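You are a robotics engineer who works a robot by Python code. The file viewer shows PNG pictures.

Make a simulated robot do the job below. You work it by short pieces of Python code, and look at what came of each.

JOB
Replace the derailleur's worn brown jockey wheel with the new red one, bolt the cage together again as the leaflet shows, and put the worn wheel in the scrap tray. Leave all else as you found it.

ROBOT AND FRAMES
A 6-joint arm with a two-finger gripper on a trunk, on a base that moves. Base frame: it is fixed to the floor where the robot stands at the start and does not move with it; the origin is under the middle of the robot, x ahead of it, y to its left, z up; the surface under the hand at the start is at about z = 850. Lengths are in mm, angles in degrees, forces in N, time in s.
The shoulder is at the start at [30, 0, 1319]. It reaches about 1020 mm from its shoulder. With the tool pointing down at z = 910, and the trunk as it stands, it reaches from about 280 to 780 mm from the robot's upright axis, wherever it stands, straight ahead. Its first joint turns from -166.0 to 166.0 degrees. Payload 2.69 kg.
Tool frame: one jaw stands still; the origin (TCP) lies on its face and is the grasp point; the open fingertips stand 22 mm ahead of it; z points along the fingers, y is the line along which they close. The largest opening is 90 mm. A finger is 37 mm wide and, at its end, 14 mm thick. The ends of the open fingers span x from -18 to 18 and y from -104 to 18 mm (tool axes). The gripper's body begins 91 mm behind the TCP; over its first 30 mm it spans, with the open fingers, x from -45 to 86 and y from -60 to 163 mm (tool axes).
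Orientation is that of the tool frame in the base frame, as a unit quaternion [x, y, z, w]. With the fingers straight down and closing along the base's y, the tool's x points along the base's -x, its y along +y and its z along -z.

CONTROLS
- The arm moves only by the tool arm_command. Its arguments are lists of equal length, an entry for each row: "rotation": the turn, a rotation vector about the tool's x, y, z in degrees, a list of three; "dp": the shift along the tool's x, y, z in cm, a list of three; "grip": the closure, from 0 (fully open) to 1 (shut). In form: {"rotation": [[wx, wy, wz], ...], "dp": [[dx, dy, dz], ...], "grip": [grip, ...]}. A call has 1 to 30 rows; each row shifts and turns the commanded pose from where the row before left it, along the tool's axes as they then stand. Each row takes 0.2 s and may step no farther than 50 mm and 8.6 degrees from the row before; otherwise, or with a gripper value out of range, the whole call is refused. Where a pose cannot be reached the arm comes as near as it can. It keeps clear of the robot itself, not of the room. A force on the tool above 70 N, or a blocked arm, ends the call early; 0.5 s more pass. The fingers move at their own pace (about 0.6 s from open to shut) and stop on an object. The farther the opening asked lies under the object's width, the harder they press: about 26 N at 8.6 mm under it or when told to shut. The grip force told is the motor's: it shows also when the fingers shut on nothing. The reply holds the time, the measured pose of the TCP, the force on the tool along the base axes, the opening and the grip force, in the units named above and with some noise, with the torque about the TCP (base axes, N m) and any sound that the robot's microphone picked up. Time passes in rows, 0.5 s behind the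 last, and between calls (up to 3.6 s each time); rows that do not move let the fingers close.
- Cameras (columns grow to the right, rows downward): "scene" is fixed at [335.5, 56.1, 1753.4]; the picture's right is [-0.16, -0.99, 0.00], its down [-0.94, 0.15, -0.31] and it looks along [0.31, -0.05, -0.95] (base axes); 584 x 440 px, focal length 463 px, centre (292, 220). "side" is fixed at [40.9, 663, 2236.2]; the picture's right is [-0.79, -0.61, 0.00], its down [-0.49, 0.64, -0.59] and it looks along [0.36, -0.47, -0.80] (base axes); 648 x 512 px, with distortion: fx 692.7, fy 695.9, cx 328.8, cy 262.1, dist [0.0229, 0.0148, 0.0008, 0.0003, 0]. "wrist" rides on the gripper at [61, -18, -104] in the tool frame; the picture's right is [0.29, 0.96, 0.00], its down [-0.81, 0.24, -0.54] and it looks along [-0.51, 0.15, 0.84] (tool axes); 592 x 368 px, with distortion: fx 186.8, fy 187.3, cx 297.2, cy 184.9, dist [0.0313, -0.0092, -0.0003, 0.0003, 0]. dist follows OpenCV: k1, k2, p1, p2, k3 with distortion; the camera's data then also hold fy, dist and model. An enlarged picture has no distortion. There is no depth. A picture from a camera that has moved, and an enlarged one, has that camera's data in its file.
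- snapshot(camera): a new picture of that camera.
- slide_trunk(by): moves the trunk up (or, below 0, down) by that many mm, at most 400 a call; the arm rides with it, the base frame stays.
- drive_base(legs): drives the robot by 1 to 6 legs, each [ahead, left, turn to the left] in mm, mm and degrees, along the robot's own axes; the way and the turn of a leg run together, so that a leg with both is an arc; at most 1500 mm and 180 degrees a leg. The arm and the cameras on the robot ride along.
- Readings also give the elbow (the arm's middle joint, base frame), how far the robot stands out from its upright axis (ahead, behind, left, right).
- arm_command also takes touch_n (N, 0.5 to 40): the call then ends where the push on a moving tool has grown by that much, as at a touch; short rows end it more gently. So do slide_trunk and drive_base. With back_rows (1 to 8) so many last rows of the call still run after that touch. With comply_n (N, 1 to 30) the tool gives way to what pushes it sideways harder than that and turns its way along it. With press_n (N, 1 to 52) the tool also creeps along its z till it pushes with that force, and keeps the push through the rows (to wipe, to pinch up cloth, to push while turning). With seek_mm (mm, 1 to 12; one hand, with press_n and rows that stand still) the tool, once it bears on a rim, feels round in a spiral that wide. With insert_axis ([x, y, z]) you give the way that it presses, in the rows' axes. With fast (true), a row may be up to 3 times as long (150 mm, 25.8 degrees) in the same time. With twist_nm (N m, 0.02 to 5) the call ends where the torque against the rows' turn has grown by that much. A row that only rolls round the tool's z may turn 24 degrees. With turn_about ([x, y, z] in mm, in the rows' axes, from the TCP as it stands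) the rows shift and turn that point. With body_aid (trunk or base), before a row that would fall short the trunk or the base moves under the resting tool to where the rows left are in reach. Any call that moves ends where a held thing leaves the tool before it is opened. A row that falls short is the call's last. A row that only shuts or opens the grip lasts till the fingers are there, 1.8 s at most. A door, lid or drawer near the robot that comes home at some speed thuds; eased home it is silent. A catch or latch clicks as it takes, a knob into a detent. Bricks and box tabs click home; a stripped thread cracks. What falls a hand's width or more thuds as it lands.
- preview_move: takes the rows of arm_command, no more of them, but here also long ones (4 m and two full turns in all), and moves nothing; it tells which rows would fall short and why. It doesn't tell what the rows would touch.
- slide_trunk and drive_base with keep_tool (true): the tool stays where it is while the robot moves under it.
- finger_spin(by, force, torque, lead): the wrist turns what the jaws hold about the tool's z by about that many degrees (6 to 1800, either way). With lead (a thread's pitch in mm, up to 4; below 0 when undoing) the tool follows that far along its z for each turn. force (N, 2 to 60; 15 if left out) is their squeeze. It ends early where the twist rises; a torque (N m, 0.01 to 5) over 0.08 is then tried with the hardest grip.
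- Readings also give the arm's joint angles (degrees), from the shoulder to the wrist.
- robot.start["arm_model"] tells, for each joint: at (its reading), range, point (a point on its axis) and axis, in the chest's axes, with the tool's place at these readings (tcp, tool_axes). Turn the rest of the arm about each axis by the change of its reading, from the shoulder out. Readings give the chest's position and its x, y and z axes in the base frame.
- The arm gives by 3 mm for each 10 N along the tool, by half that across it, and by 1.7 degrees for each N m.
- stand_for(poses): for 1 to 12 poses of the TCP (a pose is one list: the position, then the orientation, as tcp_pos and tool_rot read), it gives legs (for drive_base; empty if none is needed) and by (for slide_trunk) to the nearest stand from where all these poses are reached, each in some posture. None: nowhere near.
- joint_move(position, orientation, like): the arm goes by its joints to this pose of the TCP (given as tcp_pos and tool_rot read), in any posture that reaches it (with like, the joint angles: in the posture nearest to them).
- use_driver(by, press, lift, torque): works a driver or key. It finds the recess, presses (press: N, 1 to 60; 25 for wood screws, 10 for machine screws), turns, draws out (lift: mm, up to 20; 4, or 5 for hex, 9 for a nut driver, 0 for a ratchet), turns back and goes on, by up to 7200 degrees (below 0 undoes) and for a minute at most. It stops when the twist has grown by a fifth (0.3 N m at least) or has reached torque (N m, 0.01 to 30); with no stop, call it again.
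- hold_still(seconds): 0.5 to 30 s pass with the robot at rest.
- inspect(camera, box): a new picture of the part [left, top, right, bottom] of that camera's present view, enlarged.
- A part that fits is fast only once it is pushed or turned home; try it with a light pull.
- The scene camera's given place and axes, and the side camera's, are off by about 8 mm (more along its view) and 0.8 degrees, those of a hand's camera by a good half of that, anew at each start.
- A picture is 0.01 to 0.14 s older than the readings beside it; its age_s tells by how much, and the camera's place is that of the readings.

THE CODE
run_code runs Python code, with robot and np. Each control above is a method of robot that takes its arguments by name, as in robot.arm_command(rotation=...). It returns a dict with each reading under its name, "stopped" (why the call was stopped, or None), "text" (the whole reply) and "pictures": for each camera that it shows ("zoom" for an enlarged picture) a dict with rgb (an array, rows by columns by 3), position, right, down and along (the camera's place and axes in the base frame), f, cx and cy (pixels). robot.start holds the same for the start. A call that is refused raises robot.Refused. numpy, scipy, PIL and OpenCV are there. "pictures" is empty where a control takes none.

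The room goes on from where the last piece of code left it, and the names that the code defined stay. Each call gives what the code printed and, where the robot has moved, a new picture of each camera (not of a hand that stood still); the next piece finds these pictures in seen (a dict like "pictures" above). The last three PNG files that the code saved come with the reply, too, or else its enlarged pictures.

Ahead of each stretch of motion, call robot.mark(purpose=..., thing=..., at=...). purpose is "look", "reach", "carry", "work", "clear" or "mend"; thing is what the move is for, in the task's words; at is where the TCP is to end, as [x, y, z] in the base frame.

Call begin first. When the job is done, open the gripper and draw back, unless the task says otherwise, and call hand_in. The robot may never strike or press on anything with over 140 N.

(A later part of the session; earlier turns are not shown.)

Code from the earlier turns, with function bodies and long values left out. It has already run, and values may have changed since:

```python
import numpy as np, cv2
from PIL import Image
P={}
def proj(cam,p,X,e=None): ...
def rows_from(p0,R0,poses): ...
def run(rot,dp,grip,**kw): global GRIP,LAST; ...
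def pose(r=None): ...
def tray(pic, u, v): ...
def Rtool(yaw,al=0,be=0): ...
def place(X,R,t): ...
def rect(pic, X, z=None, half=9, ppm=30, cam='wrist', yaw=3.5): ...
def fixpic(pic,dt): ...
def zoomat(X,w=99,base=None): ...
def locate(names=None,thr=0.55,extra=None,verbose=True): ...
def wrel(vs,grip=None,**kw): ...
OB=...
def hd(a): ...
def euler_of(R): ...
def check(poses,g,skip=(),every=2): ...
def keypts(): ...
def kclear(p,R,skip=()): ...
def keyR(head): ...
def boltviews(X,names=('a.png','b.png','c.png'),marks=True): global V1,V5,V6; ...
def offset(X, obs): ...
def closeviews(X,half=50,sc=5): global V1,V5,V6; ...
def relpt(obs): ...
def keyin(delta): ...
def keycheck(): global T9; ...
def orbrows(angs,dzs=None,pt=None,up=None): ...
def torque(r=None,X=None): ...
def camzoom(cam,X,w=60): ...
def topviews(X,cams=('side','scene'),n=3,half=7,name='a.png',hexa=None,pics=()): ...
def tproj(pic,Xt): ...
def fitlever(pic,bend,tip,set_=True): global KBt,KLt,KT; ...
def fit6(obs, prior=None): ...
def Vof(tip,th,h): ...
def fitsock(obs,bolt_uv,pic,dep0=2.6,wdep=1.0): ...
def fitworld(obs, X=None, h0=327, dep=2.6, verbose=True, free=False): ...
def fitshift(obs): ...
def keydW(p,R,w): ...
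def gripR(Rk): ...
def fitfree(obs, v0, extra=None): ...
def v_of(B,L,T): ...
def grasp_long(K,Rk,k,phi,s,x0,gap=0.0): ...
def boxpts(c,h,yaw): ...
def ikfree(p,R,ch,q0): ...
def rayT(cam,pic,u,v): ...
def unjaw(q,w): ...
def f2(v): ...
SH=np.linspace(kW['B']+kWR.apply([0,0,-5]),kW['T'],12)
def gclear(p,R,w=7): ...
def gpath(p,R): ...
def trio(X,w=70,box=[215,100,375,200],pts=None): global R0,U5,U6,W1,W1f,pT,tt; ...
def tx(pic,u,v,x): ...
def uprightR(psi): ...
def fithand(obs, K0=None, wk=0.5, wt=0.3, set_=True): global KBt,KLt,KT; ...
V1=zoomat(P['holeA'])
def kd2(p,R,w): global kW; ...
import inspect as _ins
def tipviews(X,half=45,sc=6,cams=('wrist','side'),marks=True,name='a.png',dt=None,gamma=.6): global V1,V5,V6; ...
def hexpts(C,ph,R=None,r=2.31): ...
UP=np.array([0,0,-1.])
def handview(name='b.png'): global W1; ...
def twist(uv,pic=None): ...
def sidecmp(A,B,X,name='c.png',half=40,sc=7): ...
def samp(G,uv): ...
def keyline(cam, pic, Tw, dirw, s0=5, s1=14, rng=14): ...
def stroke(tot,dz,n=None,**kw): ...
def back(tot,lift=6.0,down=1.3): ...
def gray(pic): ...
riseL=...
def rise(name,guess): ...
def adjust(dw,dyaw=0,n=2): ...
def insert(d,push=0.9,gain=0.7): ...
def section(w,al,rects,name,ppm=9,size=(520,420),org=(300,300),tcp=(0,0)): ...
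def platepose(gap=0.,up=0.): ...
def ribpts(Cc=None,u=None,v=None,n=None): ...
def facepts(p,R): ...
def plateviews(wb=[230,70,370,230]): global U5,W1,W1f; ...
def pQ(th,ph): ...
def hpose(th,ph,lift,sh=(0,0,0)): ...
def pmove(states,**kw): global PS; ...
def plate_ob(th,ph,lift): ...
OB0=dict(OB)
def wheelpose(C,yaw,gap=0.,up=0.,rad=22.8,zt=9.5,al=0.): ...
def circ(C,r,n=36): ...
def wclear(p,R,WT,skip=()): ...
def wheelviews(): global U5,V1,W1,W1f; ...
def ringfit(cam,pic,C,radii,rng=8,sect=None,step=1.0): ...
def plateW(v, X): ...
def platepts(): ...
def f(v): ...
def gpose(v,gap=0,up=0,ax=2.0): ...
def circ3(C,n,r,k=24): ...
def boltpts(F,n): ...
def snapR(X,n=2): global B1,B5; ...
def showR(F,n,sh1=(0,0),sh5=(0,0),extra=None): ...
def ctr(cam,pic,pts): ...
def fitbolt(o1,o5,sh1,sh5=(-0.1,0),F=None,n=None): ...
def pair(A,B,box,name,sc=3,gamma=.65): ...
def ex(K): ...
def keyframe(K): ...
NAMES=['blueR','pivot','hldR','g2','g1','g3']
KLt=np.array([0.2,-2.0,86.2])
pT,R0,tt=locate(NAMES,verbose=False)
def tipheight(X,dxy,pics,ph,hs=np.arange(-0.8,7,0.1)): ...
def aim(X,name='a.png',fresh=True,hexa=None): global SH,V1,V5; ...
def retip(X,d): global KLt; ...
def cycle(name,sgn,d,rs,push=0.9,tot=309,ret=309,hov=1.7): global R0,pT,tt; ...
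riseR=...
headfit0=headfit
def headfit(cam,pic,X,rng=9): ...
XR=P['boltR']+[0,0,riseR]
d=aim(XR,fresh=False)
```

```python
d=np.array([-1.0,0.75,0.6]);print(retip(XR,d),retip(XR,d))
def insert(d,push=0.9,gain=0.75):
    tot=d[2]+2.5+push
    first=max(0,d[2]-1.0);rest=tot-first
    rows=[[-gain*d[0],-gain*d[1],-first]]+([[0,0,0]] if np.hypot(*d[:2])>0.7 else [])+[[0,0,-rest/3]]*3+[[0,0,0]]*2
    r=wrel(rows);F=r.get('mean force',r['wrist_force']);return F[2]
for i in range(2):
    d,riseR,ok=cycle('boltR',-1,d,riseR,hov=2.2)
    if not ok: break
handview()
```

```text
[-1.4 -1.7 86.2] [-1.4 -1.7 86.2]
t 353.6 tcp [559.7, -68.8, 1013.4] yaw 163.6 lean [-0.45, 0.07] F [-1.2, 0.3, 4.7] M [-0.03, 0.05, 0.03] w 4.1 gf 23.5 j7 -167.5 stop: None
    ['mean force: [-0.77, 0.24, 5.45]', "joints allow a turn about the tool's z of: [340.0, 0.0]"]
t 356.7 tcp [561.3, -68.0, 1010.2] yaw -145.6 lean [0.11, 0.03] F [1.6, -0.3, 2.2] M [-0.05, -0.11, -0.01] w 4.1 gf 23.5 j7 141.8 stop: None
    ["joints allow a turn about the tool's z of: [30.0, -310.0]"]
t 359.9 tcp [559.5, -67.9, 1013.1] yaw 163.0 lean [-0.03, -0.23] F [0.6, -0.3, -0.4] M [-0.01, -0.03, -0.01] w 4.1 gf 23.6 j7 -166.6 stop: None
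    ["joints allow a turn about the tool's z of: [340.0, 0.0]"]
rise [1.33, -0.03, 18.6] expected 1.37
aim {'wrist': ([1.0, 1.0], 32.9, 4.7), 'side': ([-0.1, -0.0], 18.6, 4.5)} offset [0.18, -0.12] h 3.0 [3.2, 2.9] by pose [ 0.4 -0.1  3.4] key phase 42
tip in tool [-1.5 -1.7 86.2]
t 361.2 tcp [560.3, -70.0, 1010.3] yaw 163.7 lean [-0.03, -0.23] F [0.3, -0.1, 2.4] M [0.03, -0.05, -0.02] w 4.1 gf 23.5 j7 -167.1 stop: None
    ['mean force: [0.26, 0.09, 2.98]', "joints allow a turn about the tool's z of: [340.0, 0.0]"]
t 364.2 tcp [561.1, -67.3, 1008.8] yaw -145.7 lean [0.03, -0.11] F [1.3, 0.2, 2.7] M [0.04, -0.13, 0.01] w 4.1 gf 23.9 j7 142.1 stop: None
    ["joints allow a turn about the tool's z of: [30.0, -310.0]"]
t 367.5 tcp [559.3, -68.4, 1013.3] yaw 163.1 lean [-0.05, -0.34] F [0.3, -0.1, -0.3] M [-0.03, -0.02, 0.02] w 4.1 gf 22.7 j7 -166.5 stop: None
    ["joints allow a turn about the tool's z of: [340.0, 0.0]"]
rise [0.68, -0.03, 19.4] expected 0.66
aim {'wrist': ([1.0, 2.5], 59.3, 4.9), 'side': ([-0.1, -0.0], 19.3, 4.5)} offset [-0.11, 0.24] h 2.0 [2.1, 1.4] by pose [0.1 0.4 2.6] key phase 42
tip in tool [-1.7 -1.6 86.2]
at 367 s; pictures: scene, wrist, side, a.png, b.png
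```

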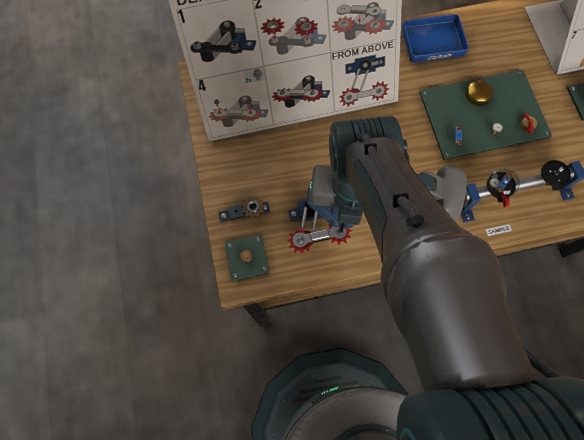

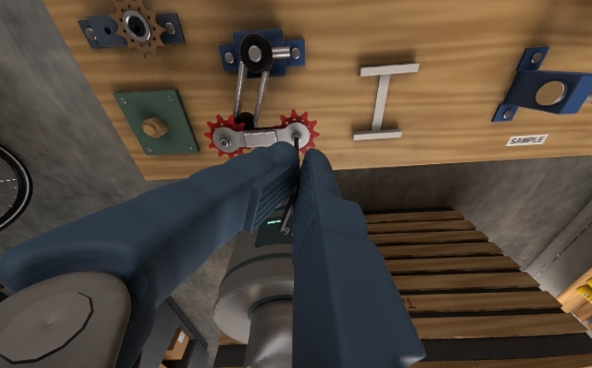

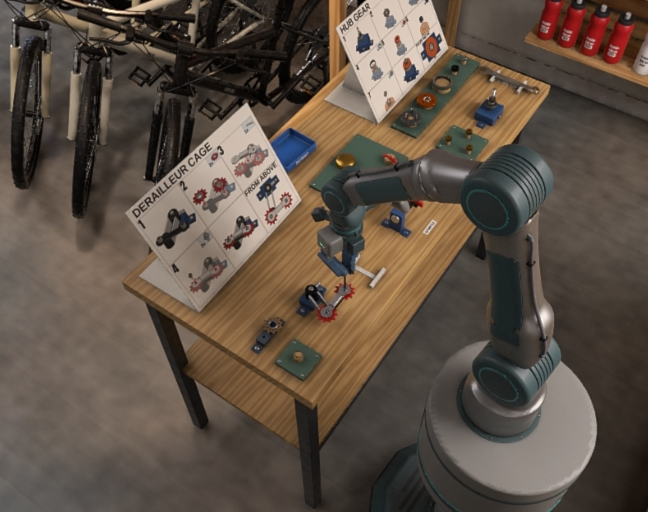

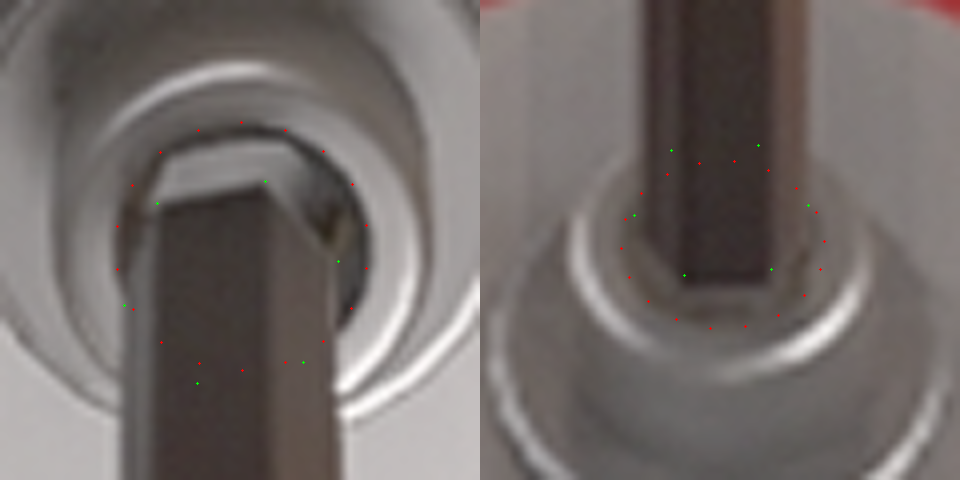

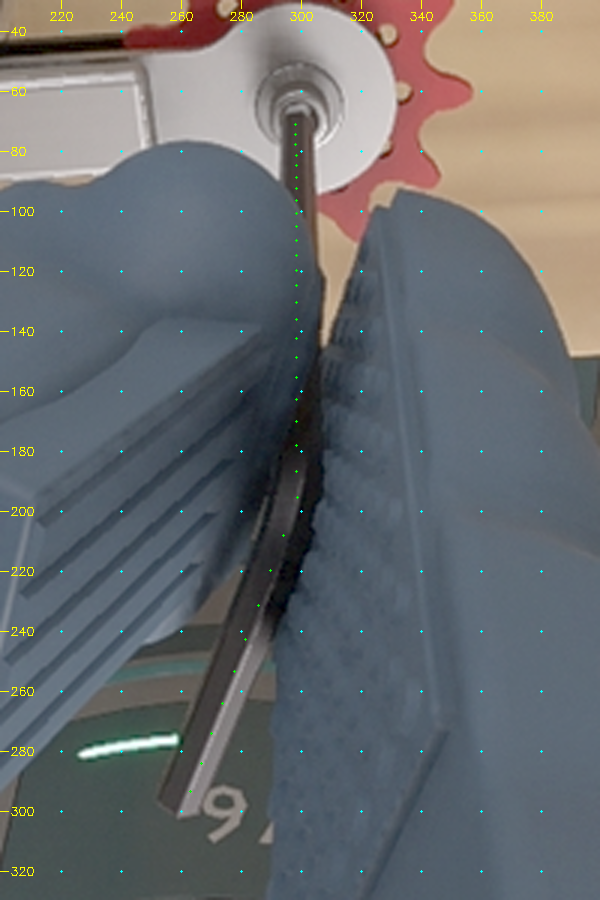

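```python
KLt=np.array([-1.6,-1.75,86.2])
def slowturn(tot,step=8.,tw=0.1,dz=None):
    n=int(np.ceil(abs(tot)/step));a=tot/n
    rot,dp=orbrows([a]*n,[0.8*a/360]*n,pt=KLt,up=UP)
    r=run(rot+[[0,0,0]]*2,dp+[[0,0,0]]*2,[1.]*(n+2),twist_nm=tw);return r
d[2]=1.8
Fz=insert(d,push=1.0)
if Fz<6:
    stroke(-225,-0.48)
    print(rise('boltR',0.25))
    r=slowturn(-108,8,0.1)
    print(rise('boltR',0.05));handview()
```

```text
t 368.8 tcp [559.9, -69.7, 1010.8] yaw 163.7 lean [-0.15, -0.21] F [-0.4, -0.3, 3.5] M [-0.01, -0.02, -0.01] w 4.1 gf 23.6 j7 -167.1 stop: None
    ['mean force: [0.65, 0.09, 2.91]', "joints allow a turn about the tool's z of: [340.0, 0.0]"]
t 371.1 tcp [559.5, -65.5, 1008.6] yaw -61.8 lean [-0.2, 0.12] F [1.0, 1.0, 5.6] M [0.1, -0.1, 0.0] w 4.1 gf 23.3 j7 58.3 stop: None
    ["joints allow a turn about the tool's z of: [110.0, -230.0]"]
(np.float64(0.22), np.float64(-0.0), np.float64(26.0))
t 373.5 tcp [561.7, -66.1, 1007.7] yaw -125.4 lean [0.0, 0.0] F [0.7, -0.5, 0.6] M [-0.05, -0.04, 0.05] w 4.1 gf 24.0 j7 121.7 stop: stopped in row 9: the torque grew by the amount asked; the commanded pose is now the measured one
    ["joints allow a turn about the tool's z of: [50.0, -290.0]", 'stopped in row 9: the torque grew by the amount asked; the commanded pose is now the measured one']
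(np.float64(0.14), np.float64(0.06), np.float64(25.6))
at 373 s; pictures: scene, wrist, side, b.png
```

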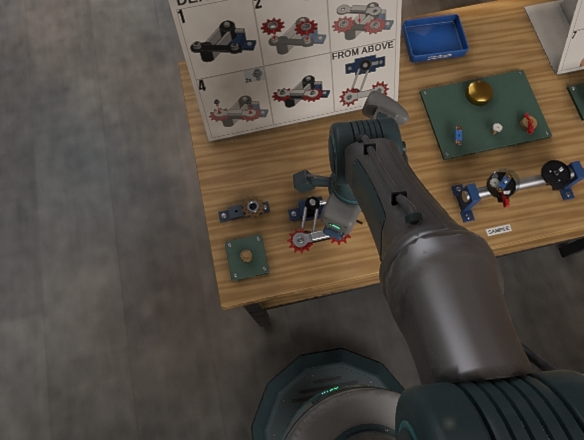

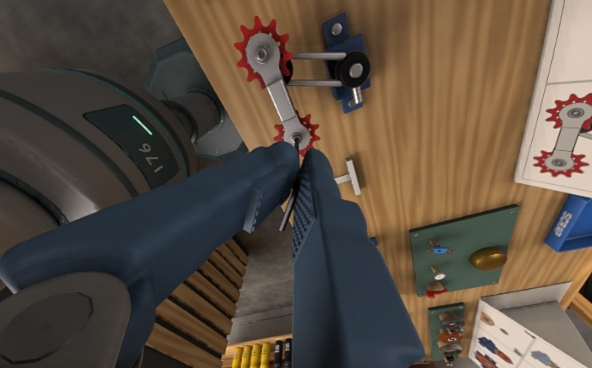

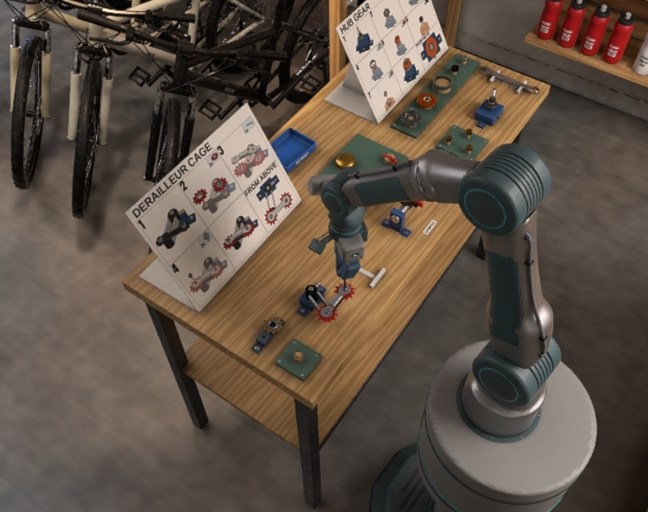

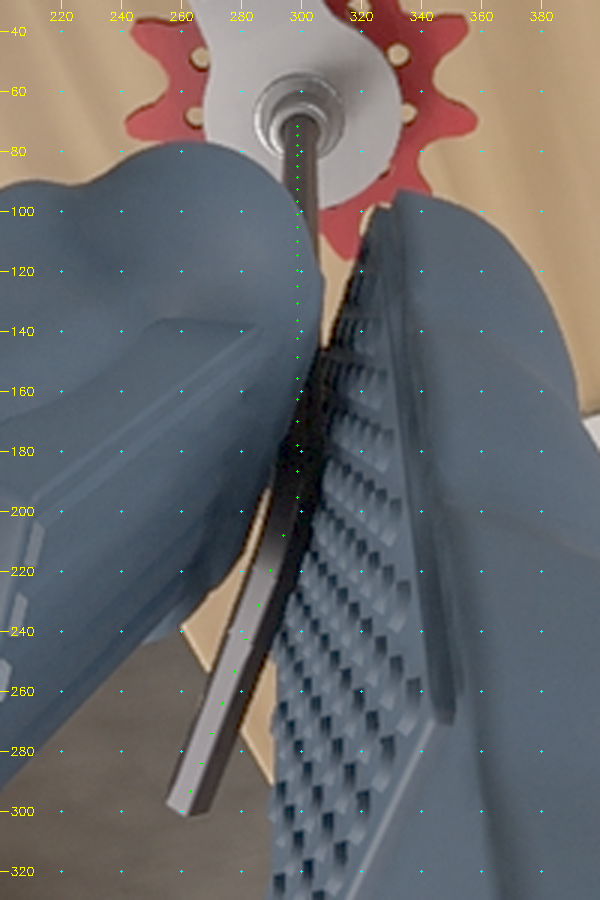

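```python
def tighten(lim=0.27,maxsteps=8,step=5.):
    for i in range(maxsteps):
        rot,dp=orbrows([-step],[-0.7 if i==0 else 0],pt=KLt,up=UP)
        r=run(rot+[[0,0,0]]*2,dp+[[0,0,0]]*2,[1.]*3)
        if r['moment'][2]>=lim or r['gripper_width']>4.9 or r['stopped'] or r['joint angles'][-1]>165: break
tighten()
print(rise('boltR',0.05));handview()
```

```text
t 374.1 tcp [561.6, -66.4, 1007.7] yaw -130.2 lean [-0.2, 0.16] F [0.3, -1.0, 0.4] M [0.05, -0.01, 0.07] w 4.1 gf 24.3 j7 126.3 stop: None
    ['mean force: [-0.42, -1.16, 0.4]', "joints allow a turn about the tool's z of: [40.0, -300.0]"]
t 374.9 tcp [561.7, -66.6, 1007.7] yaw -135.0 lean [-0.15, 0.06] F [0.7, -1.2, 3.3] M [0.16, 0.0, 0.17] w 4.1 gf 23.5 j7 131.1 stop: None
    ['mean force: [-0.07, -0.99, 2.82]', "joints allow a turn about the tool's z of: [40.0, -300.0]"]
t 375.6 tcp [561.0, -68.1, 1008.8] yaw -140.0 lean [-0.19, 0.18] F [-1.2, -0.9, 3.0] M [0.19, -0.04, 0.22] w 4.4 gf 23.9 j7 135.9 stop: None
    ['mean force: [-1.13, -0.91, 2.82]', "joints allow a turn about the tool's z of: [30.0, -310.0]"]
t 376.2 tcp [560.6, -68.4, 1008.8] yaw -145.1 lean [0.18, 0.18] F [-0.2, -0.7, 2.9] M [0.15, 0.1, 0.26] w 4.4 gf 23.2 j7 141.0 stop: None
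    ['mean force: [-1.03, -1.71, 3.06]', "joints allow a turn about the tool's z of: [30.0, -310.0]"]
t 376.9 tcp [560.7, -68.6, 1008.8] yaw -149.7 lean [-0.17, 0.19] F [-0.1, -0.4, 0.6] M [0.18, -0.04, 0.29] w 4.7 gf 24.1 j7 145.7 stop: None
    ['mean force: [-0.66, -0.99, 0.28]', "joints allow a turn about the tool's z of: [20.0, -320.0]"]
(np.float64(0.13), np.float64(0.03), np.float64(25.2))
at 377 s; pictures: scene, wrist, side, b.png
```

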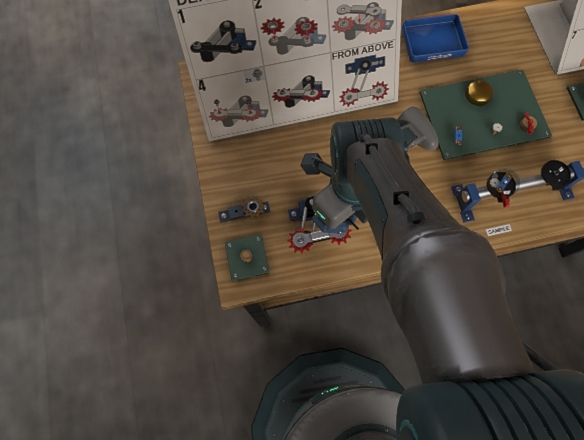

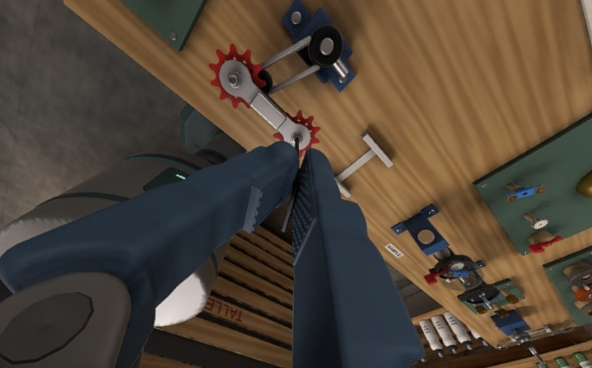

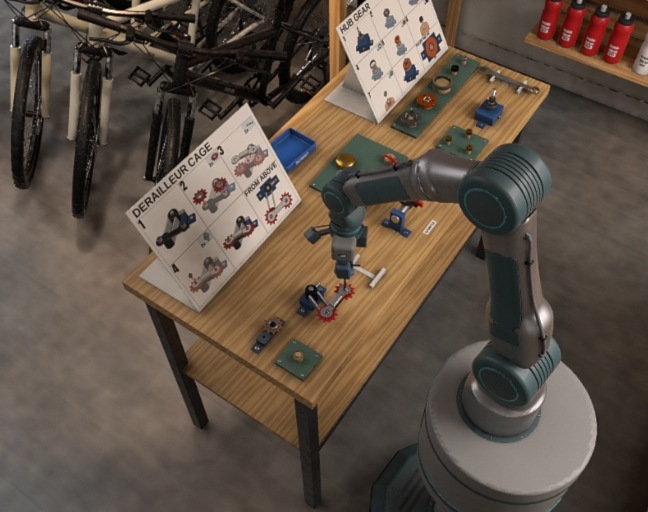

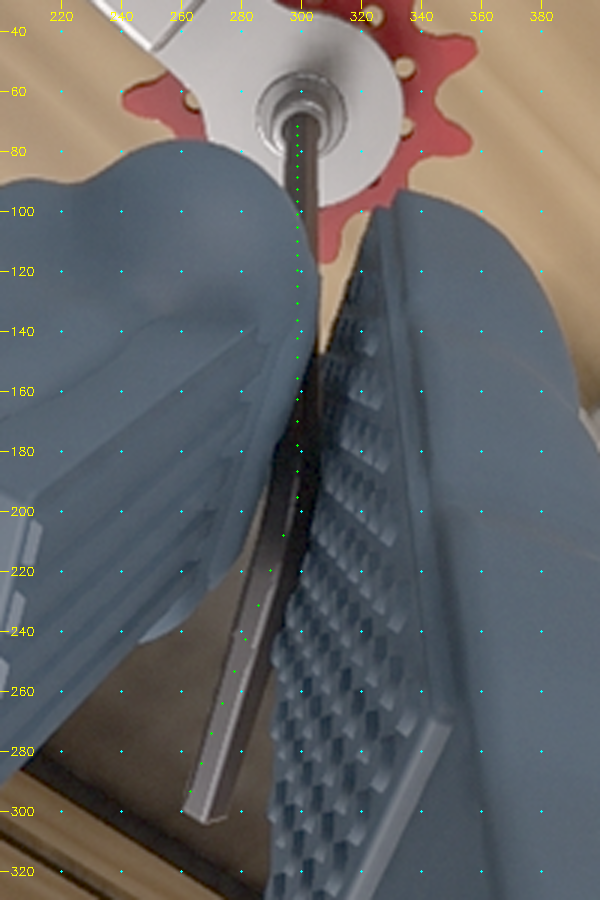

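```python
print(twist((268,301)))
rot,dp=orbrows([-5],[-0.5],pt=KLt,up=UP)
r=run(rot+[[0,0,0]]*2,dp+[[0,0,0]]*2,[1.]*3)
handview()
```

```text
[-2.4 -2.3]
t 377.6 tcp [561.4, -67.8, 1008.2] yaw -154.8 lean [0.06, 0.25] F [-1.0, -1.6, 1.7] M [0.23, 0.02, 0.35] w 4.7 gf 24.3 j7 150.6 stop: None
    ['mean force: [-0.92, -1.66, 0.66]', "joints allow a turn about the tool's z of: [20.0, -320.0]"]
at 378 s; pictures: scene, wrist, side, b.png
```

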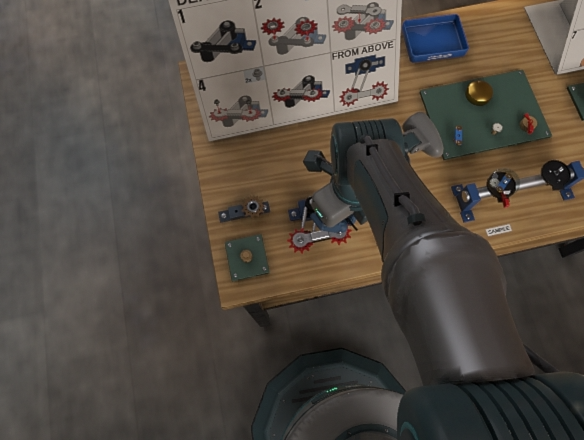

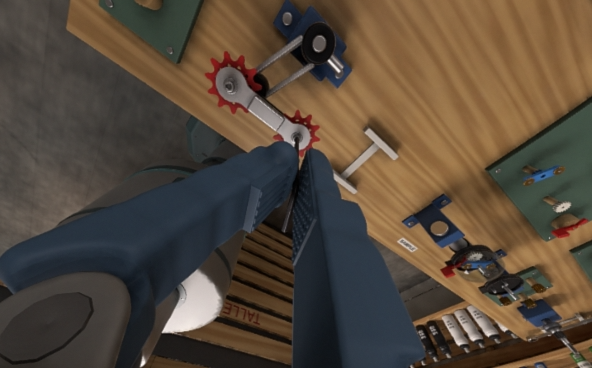

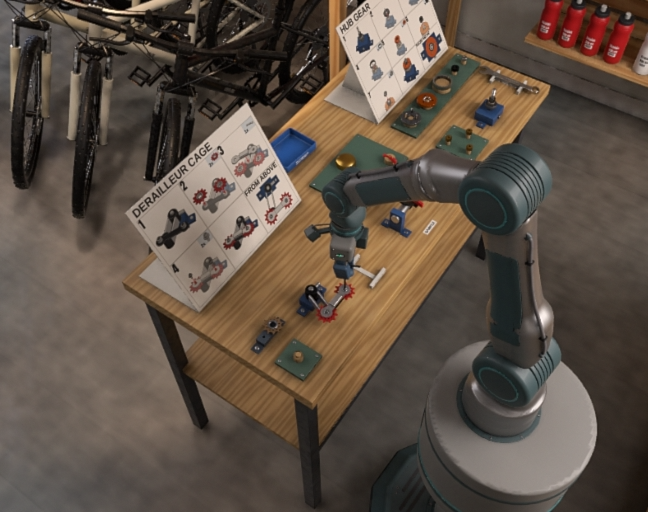

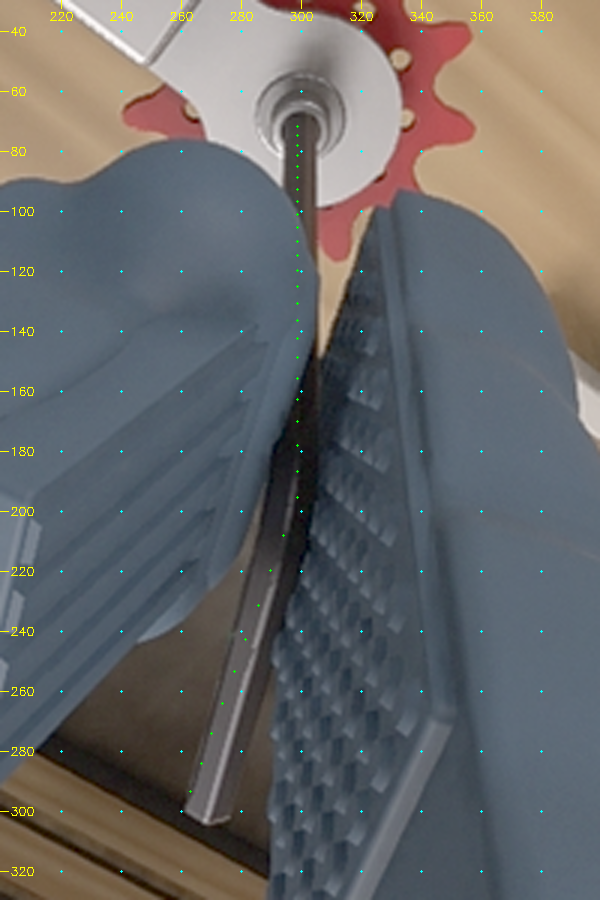

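```python
def hop(X0,X1,yaw1,back0=(5,5),hov=3.0,n=13,arc=7):
    p0,R0=pose();E0=euler_of(R0);T0=p0+R0.apply(KLt);off=T0-(X0-[0,0,2.5]);off[2]=0;print('off',off)
    poses=[];y=E0[0]
    for a,dz in zip(back0,(0.3,6.5)):
        y+=a;Rk=Rtool(y,E0[1],E0[2]);poses.append((place(T0+[0,0,dz],Rk,KLt),Rk))
    Ta=T0+[0,0,6.5];Tb=T0+(X1-X0)+[0,0,2.5+hov]
    for k in range(1,n+1):
        t_=k/n;s_=t_*t_*(3-2*t_);Rk=Rtool(y+(yaw1-y)*t_,E0[1]*(1-s_),E0[2]*(1-s_))
        poses.append((place(Ta*(1-s_)+Tb*s_+[0,0,arc*np.sin(np.pi*t_)**.7 if k<n else 0],Rk,KLt),Rk))
    rot,dp=rows_from(p0,R0,poses);print(np.linalg.norm(rot,axis=1).max(),check(poses,[0.955]*len(poses)),min(kclear(p+tt,R) for p,R in poses[3:-1]))
    return rot,dp,poses
OB['headR']=OB0['headR']
riseR=0.0;XL=P['boltL']+[0,0,riseL];TW=0.5
rot,dp,poses=hop(P['boltR'],XL,160.5)
robot.mark(purpose='carry',thing='hex key to the left cage bolt',at=[float(v) for v in poses[-1][0]])
r=run(rot,dp,[1.]*len(rot),fast=True)
pT,R0,tt=locate(NAMES);d=aim(XL,hexa=40);print(retip(XL,d));handview()
print(rise('boltR',0.0))
row=[np.mean([rect(camzoom(cam,P['boltR']),P['boltR']-[0,0,.5],half=4.5,ppm=45,cam=cam,yaw=0).astype(float) for _ in range(3)],0) for cam in ('side',)]+[rect(fixpic(zoomat(P['boltR']),tt),P['boltR']-[0,0,.5],half=4.5,ppm=45,cam='wrist',yaw=0).astype(float)]
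Image.fromarray((255*(np.hstack(row)/255.)**.6).astype(np.uint8)).save('c.png')
```

```text
off [-0.1  0.2  0. ]
rows 15 clear (61.7, 'fix', 'headR', 0) ik err 0.0 end q [  -5.8   10.8  121.1    0.2   48.3 -154.8] min|j6| 47.0 max dq [ 1.1  0.5  0.4  0.1  1.  23.3]
23.47544473705933 (61.7, 3.5127545603715275e-12) (4.2, 'headL')
t 381.1 tcp [556.1, 6.2, 1014.1] yaw 159.4 lean [-0.27, -0.18] F [-0.3, -0.1, 0.5] M [0.02, 0.03, 0.01] w 4.1 gf 23.6 j7 -152.7 stop: None
    ["joints allow a turn about the tool's z of: [320.0, -20.0]"]
fix [-1.1  0.5  0.2] [('pivot', 0.56), ('hldR', 0.56), ('g2', 0.73), ('g1', 0.62), ('g3', 0.77)] [3.9 1.4 1.3 0.8 1.3]
aim {'wrist': ([-0.5, 0.5], 36.7, 4.9), 'side': ([0.6, -1.6], 20.6, 4.4)} offset [0.84, 1.24] h 2.4 [2.4, 0.5] by pose [0.2 1.7 1.4] key phase 39
[-1.2 -1.6 86.2]
(np.float64(0.01), np.float64(-0.0), np.float64(17.7))
at 381 s; pictures: scene, wrist, side, a.png, b.png, c.png
```

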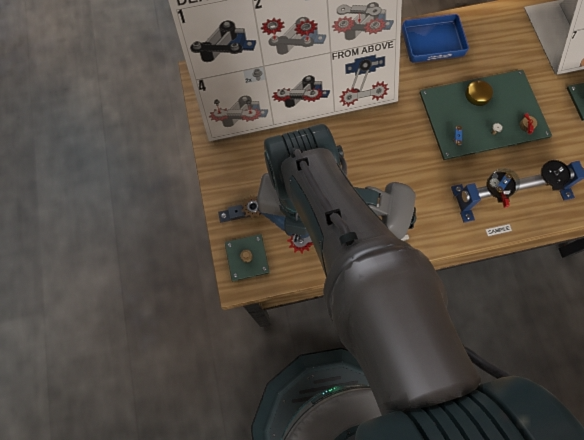

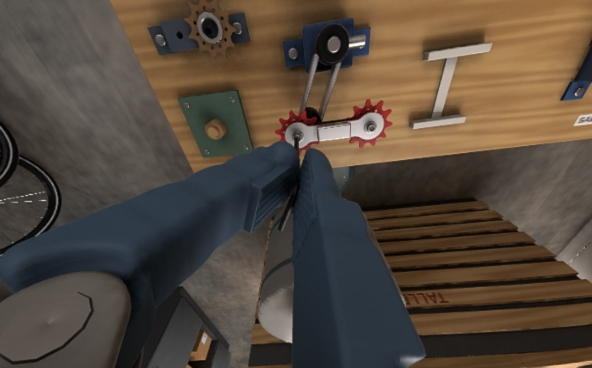

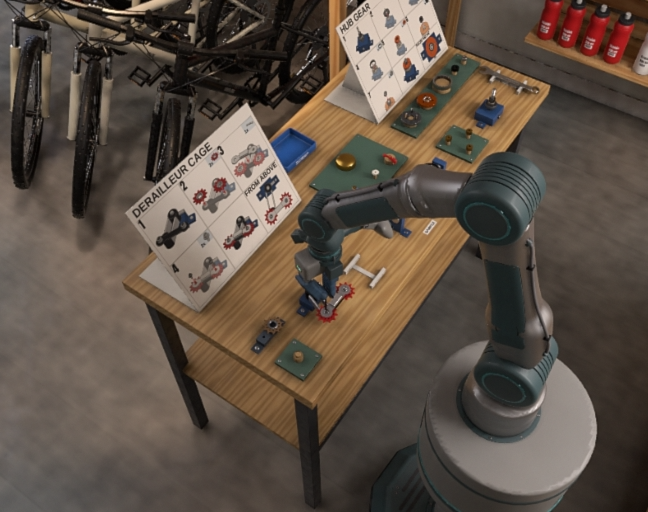

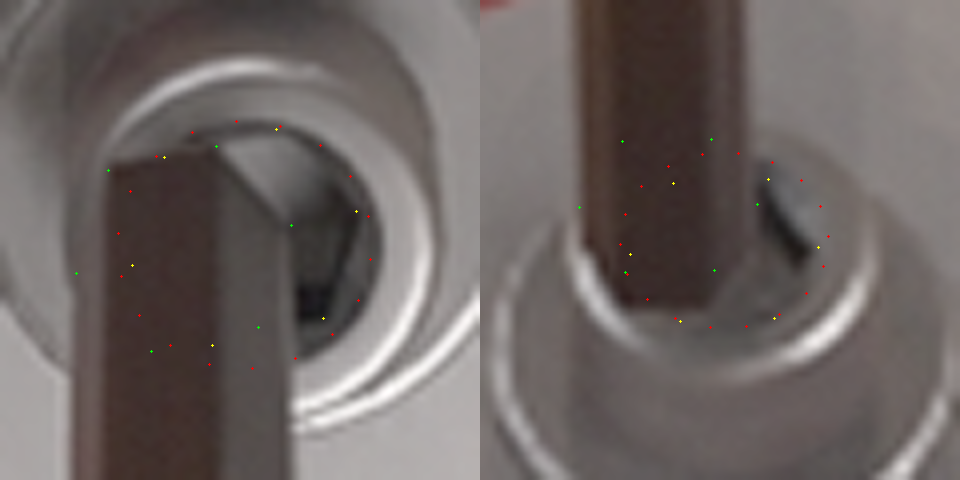

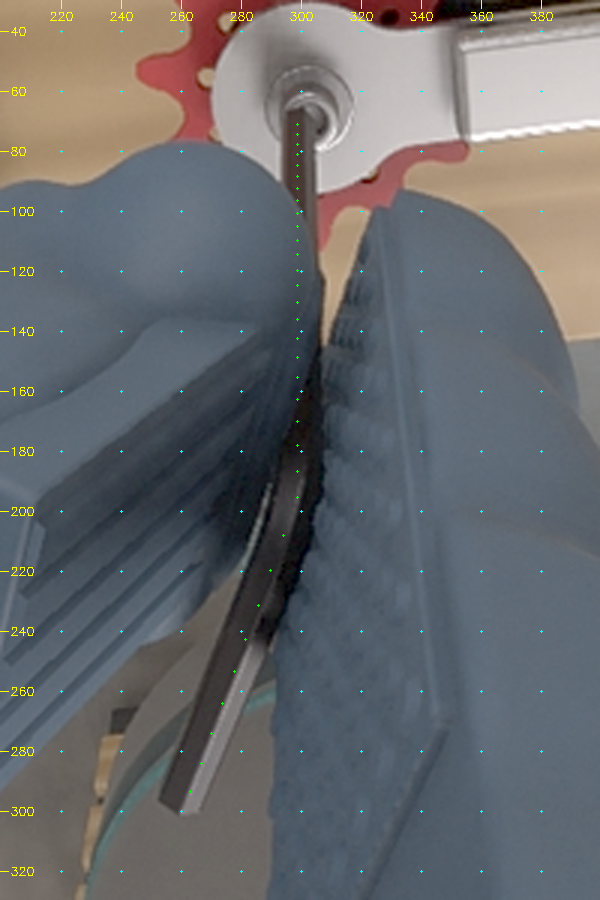

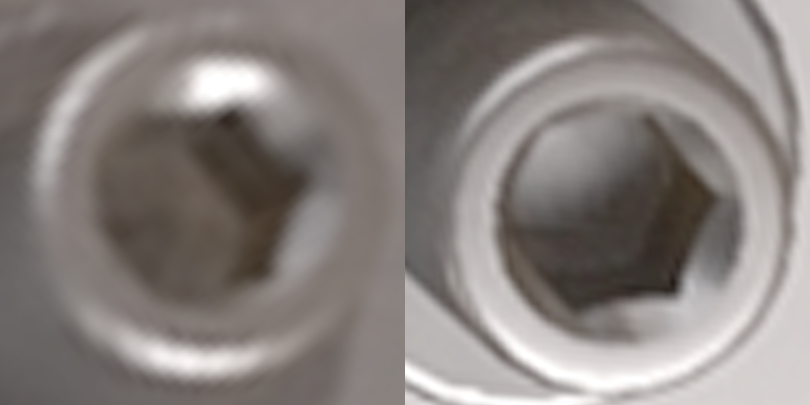

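```python
d,res=offset(XL,[('wrist',fixpic(V1,tt),np.array([0,0.]),(-9.2,0.4),1),('side',V5,np.array([0,0.]),(-7.5,1),1)]);print(d,res)
robot.mark(purpose='work',thing='left cage bolt: screw it in',at=[float(v) for v in place(XL-[0,0,2.5],R0,KLt)])
r=wrel([[-d[0]*.75,-d[1]*.75,0]])
pT,R0,tt=locate(NAMES,verbose=False);d=aim(XL,hexa=40)
```

```text
[0.5 1.6 1.2] [-0.5 -0.3  0.7 -0.3]
t 381.5 tcp [556.6, 4.7, 1015.0] yaw 160.1 lean [-0.25, -0.07] F [0.5, -0.2, -0.8] M [-0.02, 0.0, -0.01] w 4.1 gf 23.7 j7 -153.5 stop: None
    ["joints allow a turn about the tool's z of: [320.0, -20.0]"]
aim {'wrist': ([-2.5, -1.0], 60.4, 4.8), 'side': ([0.6, -1.3], 22.5, 4.4)} offset [-0.02, 0.04] h 0.6 [0.6, 1.9] by pose [0.  0.6 0.7] key phase 40
at 382 s; pictures: scene, wrist, side, a.png
```

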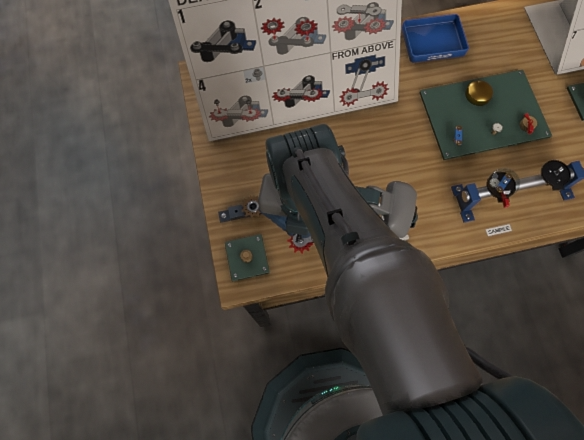

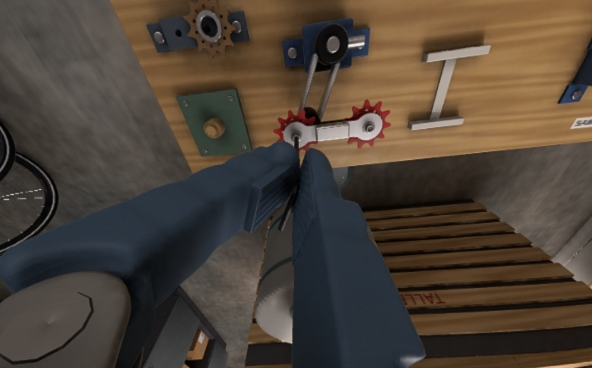

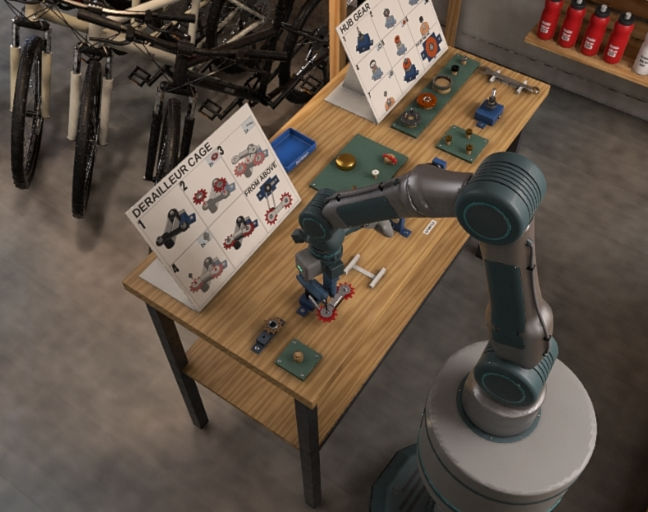

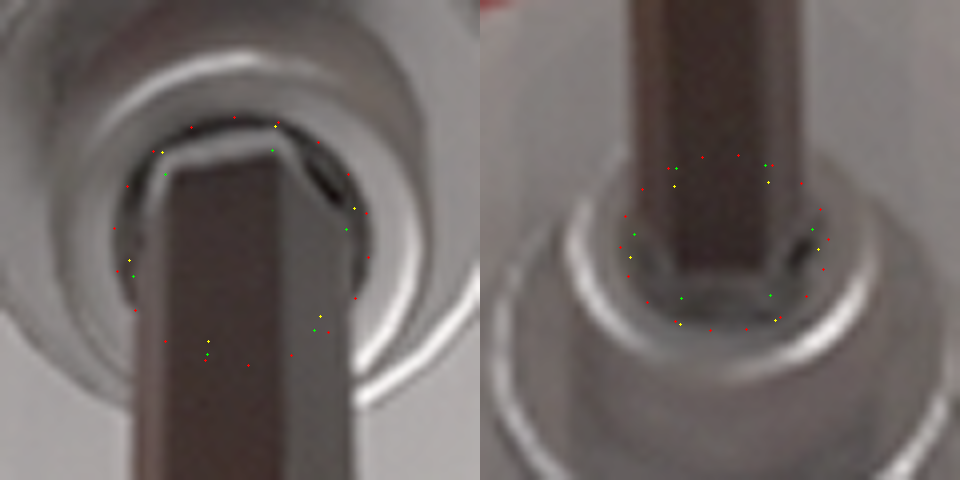

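```python
d=np.array([0.1,-0.1,1.3])
for i in range(2):
    d,riseL,ok=cycle('boltL',-1,d,riseL,hov=2.0)
    if not ok: break
handview()
```

```text
t 382.8 tcp [555.4, 4.7, 1011.1] yaw 160.0 lean [-0.23, 0.04] F [0.2, 1.0, 2.1] M [0.11, -0.04, 0.01] w 4.1 gf 23.6 j7 -153.7 stop: None
    ['mean force: [-0.22, 1.07, 2.48]', "joints allow a turn about the tool's z of: [320.0, -20.0]"]
t 385.9 tcp [558.9, 4.5, 1010.0] yaw -149.0 lean [-0.55, -0.15] F [-1.0, -0.1, 3.6] M [0.03, 0.13, 0.03] w 4.1 gf 24.0 j7 155.4 stop: None
    ["joints allow a turn about the tool's z of: [10.0, -320.0]"]
t 389.4 tcp [555.2, 5.3, 1012.5] yaw 160.0 lean [-0.31, -0.41] F [0.0, -0.2, 1.0] M [0.0, -0.04, 0.01] w 4.1 gf 23.6 j7 -153.4 stop: None
    ["joints allow a turn about the tool's z of: [320.0, -20.0]"]
rise [1.18, 0.03, 24.7] expected 1.11
aim {'wrist': ([2.5, -4.0], 64.0, 4.8), 'side': ([0.6, -1.2], 24.7, 4.5)} offset [-0.12, -0.26] h 0.8 [0.4, 1.1] by pose [ 0.4 -0.6  0.7] key phase 40
tip in tool [-1.3 -1.7 86.2]
t 390.8 tcp [556.9, 5.5, 1009.2] yaw 160.0 lean [-0.15, -0.21] F [0.5, 0.2, 1.1] M [0.07, 0.01, -0.03] w 4.1 gf 23.6 j7 -153.5 stop: None
    ['mean force: [0.04, 0.53, 0.8]', "joints allow a turn about the tool's z of: [320.0, -20.0]"]
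t 393.9 tcp [557.9, 6.2, 1008.5] yaw -149.0 lean [-0.19, -0.17] F [1.4, 1.8, 2.9] M [0.09, -0.11, -0.01] w 4.1 gf 23.8 j7 155.5 stop: None
    ["joints allow a turn about the tool's z of: [10.0, -320.0]"]
t 397.2 tcp [555.5, 4.3, 1012.7] yaw 159.9 lean [0.07, -0.25] F [-1.0, 0.9, 0.7] M [0.01, -0.01, 0.0] w 4.1 gf 23.2 j7 -153.2 stop: None
    ["joints allow a turn about the tool's z of: [320.0, -20.0]"]
rise [0.46, 0.04, 24.7] expected 0.51
aim {'wrist': ([-1.5, -4.0], 62.3, 4.8), 'side': ([0.6, -1.2], 24.8, 4.4)} offset [0.13, -0.17] h 1.5 [1.3, 1.9] by pose [0.5 0.2 0.2] key phase 39
tip in tool [-1.5 -1.6 86.2]
at 397 s; pictures: scene, wrist, side, a.png, b.png
```

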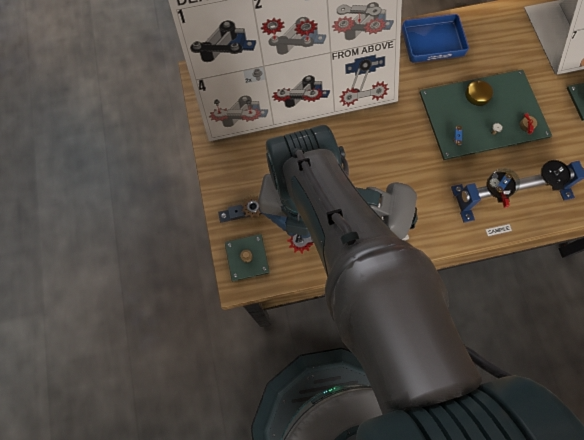

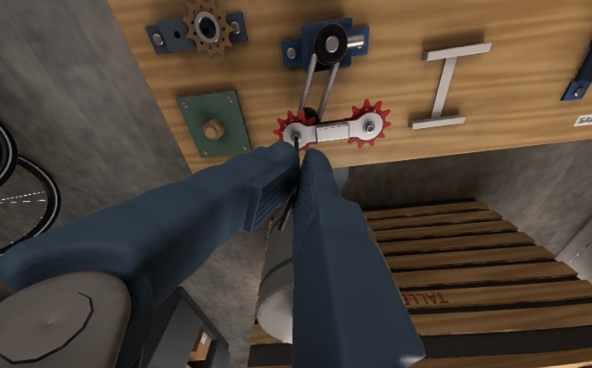

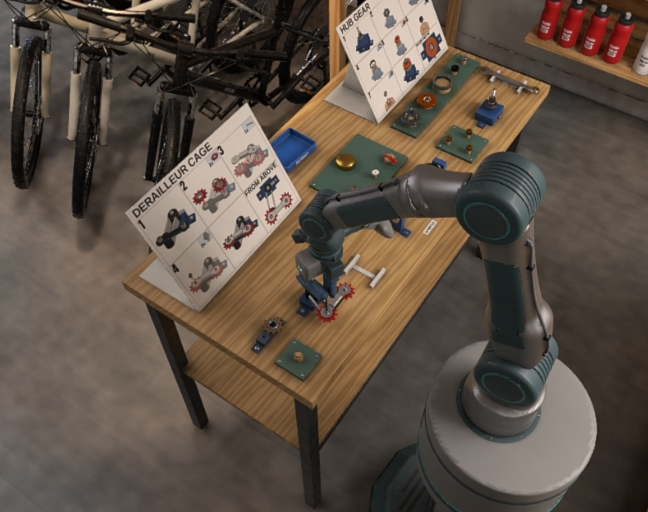

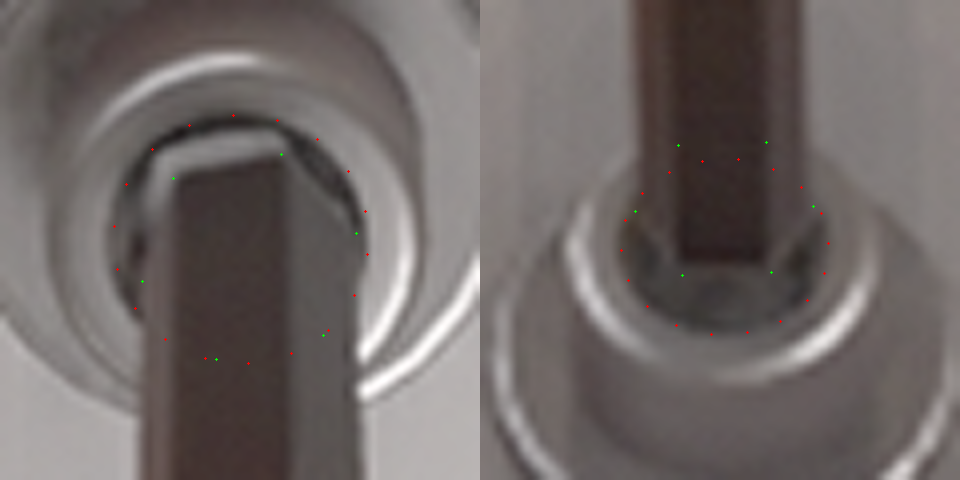

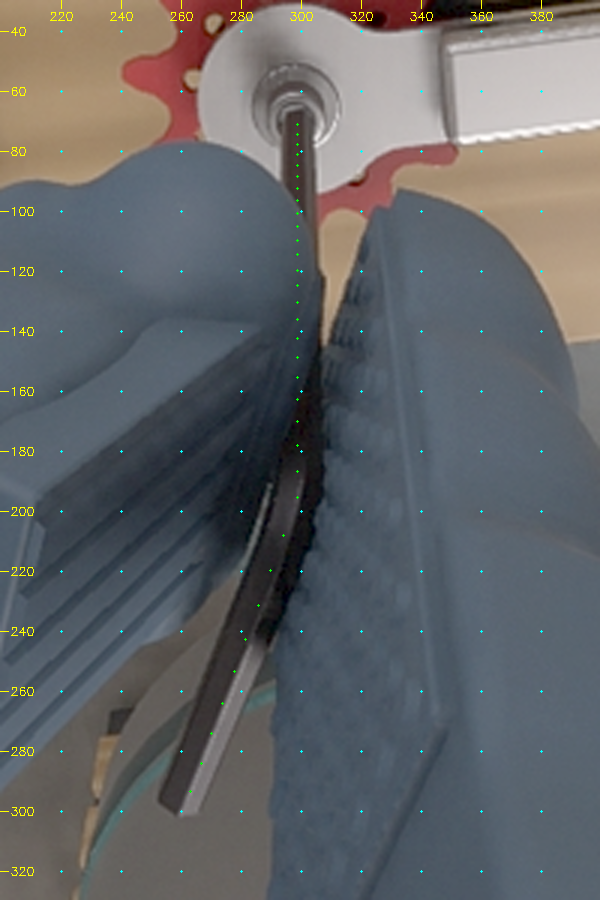

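```python
Fz=insert(d,push=1.1)
if Fz<6:
    stroke(-150,-0.31)
    r=slowturn(-112,8,0.1)
    print(rise('boltL',0.05));handview()
```

```text
t 398.4 tcp [555.2, 4.3, 1010.6] yaw 159.9 lean [0.07, -0.25] F [-0.5, 0.4, 1.9] M [0.03, -0.01, 0.03] w 4.1 gf 23.9 j7 -153.3 stop: None
    ['mean force: [-0.18, 0.53, 2.64]', "joints allow a turn about the tool's z of: [320.0, -20.0]"]
t 400.1 tcp [553.5, 8.1, 1008.6] yaw 9.8 lean [-0.32, -0.26] F [0.0, -0.5, 1.0] M [-0.08, -0.03, 0.01] w 4.1 gf 23.6 j7 -2.8 stop: None
    ["joints allow a turn about the tool's z of: [170.0, -170.0]"]
t 402.6 tcp [555.5, 9.0, 1007.3] yaw -62.7 lean [-0.12, -0.2] F [1.0, -0.3, 0.2] M [0.01, -0.07, -0.01] w 4.1 gf 23.7 j7 69.7 stop: stopped in row 10: the torque grew by the amount asked; the commanded pose is now the measured one
    ["joints allow a turn about the tool's z of: [100.0, -240.0]", 'stopped in row 10: the torque grew by the amount asked; the commanded pose is now the measured one']
(np.float64(0.02), np.float64(-0.0), np.float64(29.4))
at 403 s; pictures: scene, wrist, side, b.png
```

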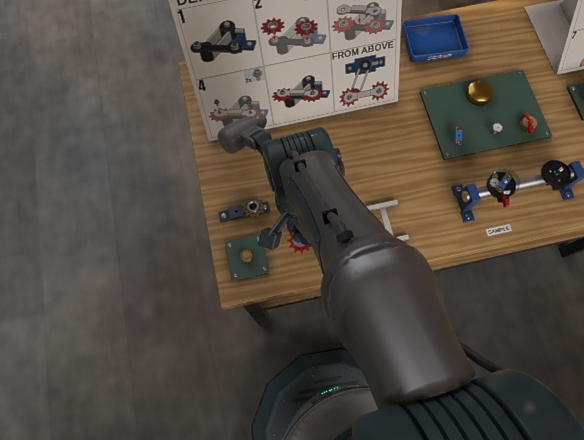

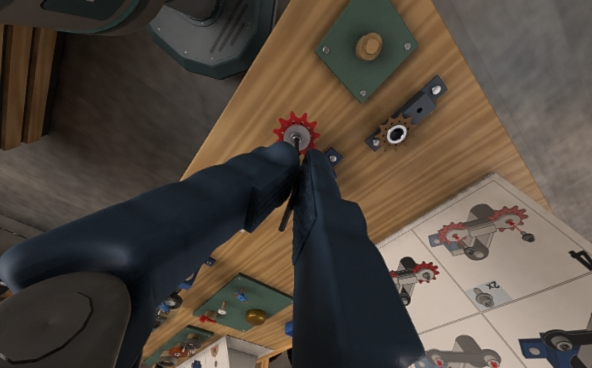

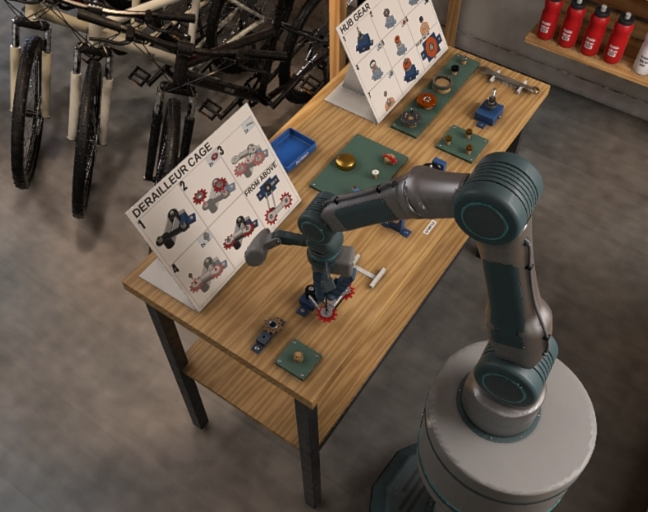

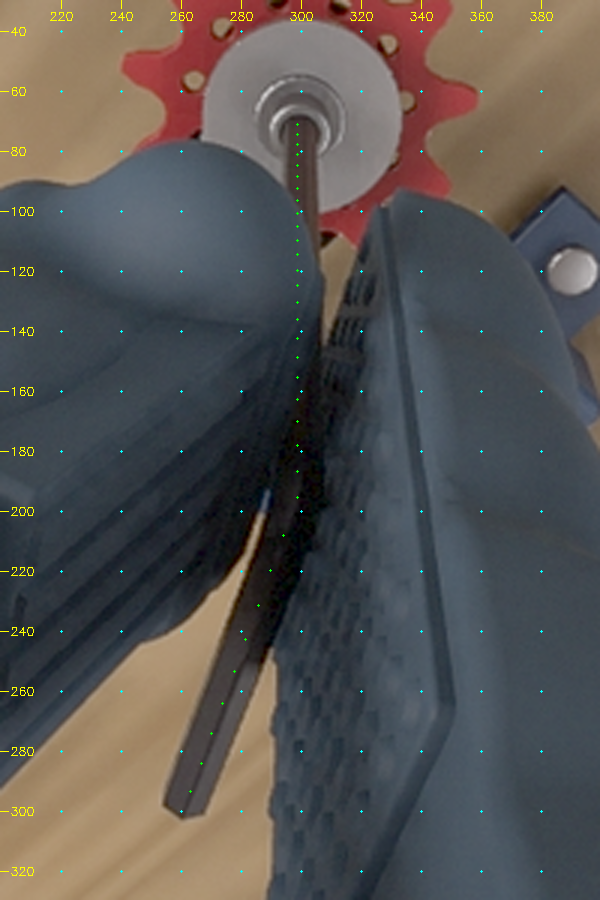

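```python
tighten(lim=0.29,maxsteps=7)
print(rise('boltL',0.0));handview()
```

```text
t 403.3 tcp [555.5, 8.9, 1007.3] yaw -67.4 lean [-0.35, -0.32] F [-0.7, -2.0, -0.3] M [0.02, 0.03, 0.12] w 4.1 gf 23.7 j7 74.5 stop: None
    ['mean force: [0.5, -1.49, 0.47]', "joints allow a turn about the tool's z of: [90.0, -240.0]"]
t 404.0 tcp [555.7, 8.7, 1007.3] yaw -72.6 lean [-0.55, -0.17] F [0.7, -2.5, 2.0] M [0.02, 0.01, 0.14] w 4.5 gf 23.6 j7 79.6 stop: None
    ['mean force: [-0.05, -1.97, 2.92]', "joints allow a turn about the tool's z of: [90.0, -250.0]"]
t 404.9 tcp [557.0, 8.3, 1008.9] yaw -77.4 lean [-0.48, -0.05] F [0.7, -1.0, 1.1] M [-0.02, 0.08, 0.1] w 4.5 gf 23.7 j7 84.0 stop: None
    ['mean force: [-0.46, -1.64, 0.59]', "joints allow a turn about the tool's z of: [80.0, -250.0]"]
t 405.6 tcp [557.0, 8.1, 1008.9] yaw -82.6 lean [-0.57, 0.04] F [0.1, -1.3, 0.5] M [0.0, 0.13, 0.24] w 4.5 gf 23.5 j7 89.0 stop: None
    ['mean force: [0.62, -1.67, 0.79]', "joints allow a turn about the tool's z of: [80.0, -260.0]"]
t 406.3 tcp [557.3, 6.9, 1008.2] yaw -87.0 lean [-0.49, -0.01] F [1.5, 1.0, -0.2] M [0.13, 0.17, 0.26] w 4.5 gf 23.7 j7 93.2 stop: None
    ['mean force: [1.28, -0.56, 1.02]', "joints allow a turn about the tool's z of: [70.0, -260.0]"]
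t 407.1 tcp [557.4, 6.4, 1008.1] yaw -92.3 lean [-0.41, -0.07] F [1.9, -0.9, 0.6] M [-0.01, 0.19, 0.38] w 4.6 gf 23.9 j7 98.8 stop: None
    ['mean force: [1.57, -0.25, 0.75]', "joints allow a turn about the tool's z of: [70.0, -270.0]"]
(np.float64(0.02), np.float64(0.01), np.float64(28.2))
at 407 s; pictures: scene, wrist, side, b.png
```

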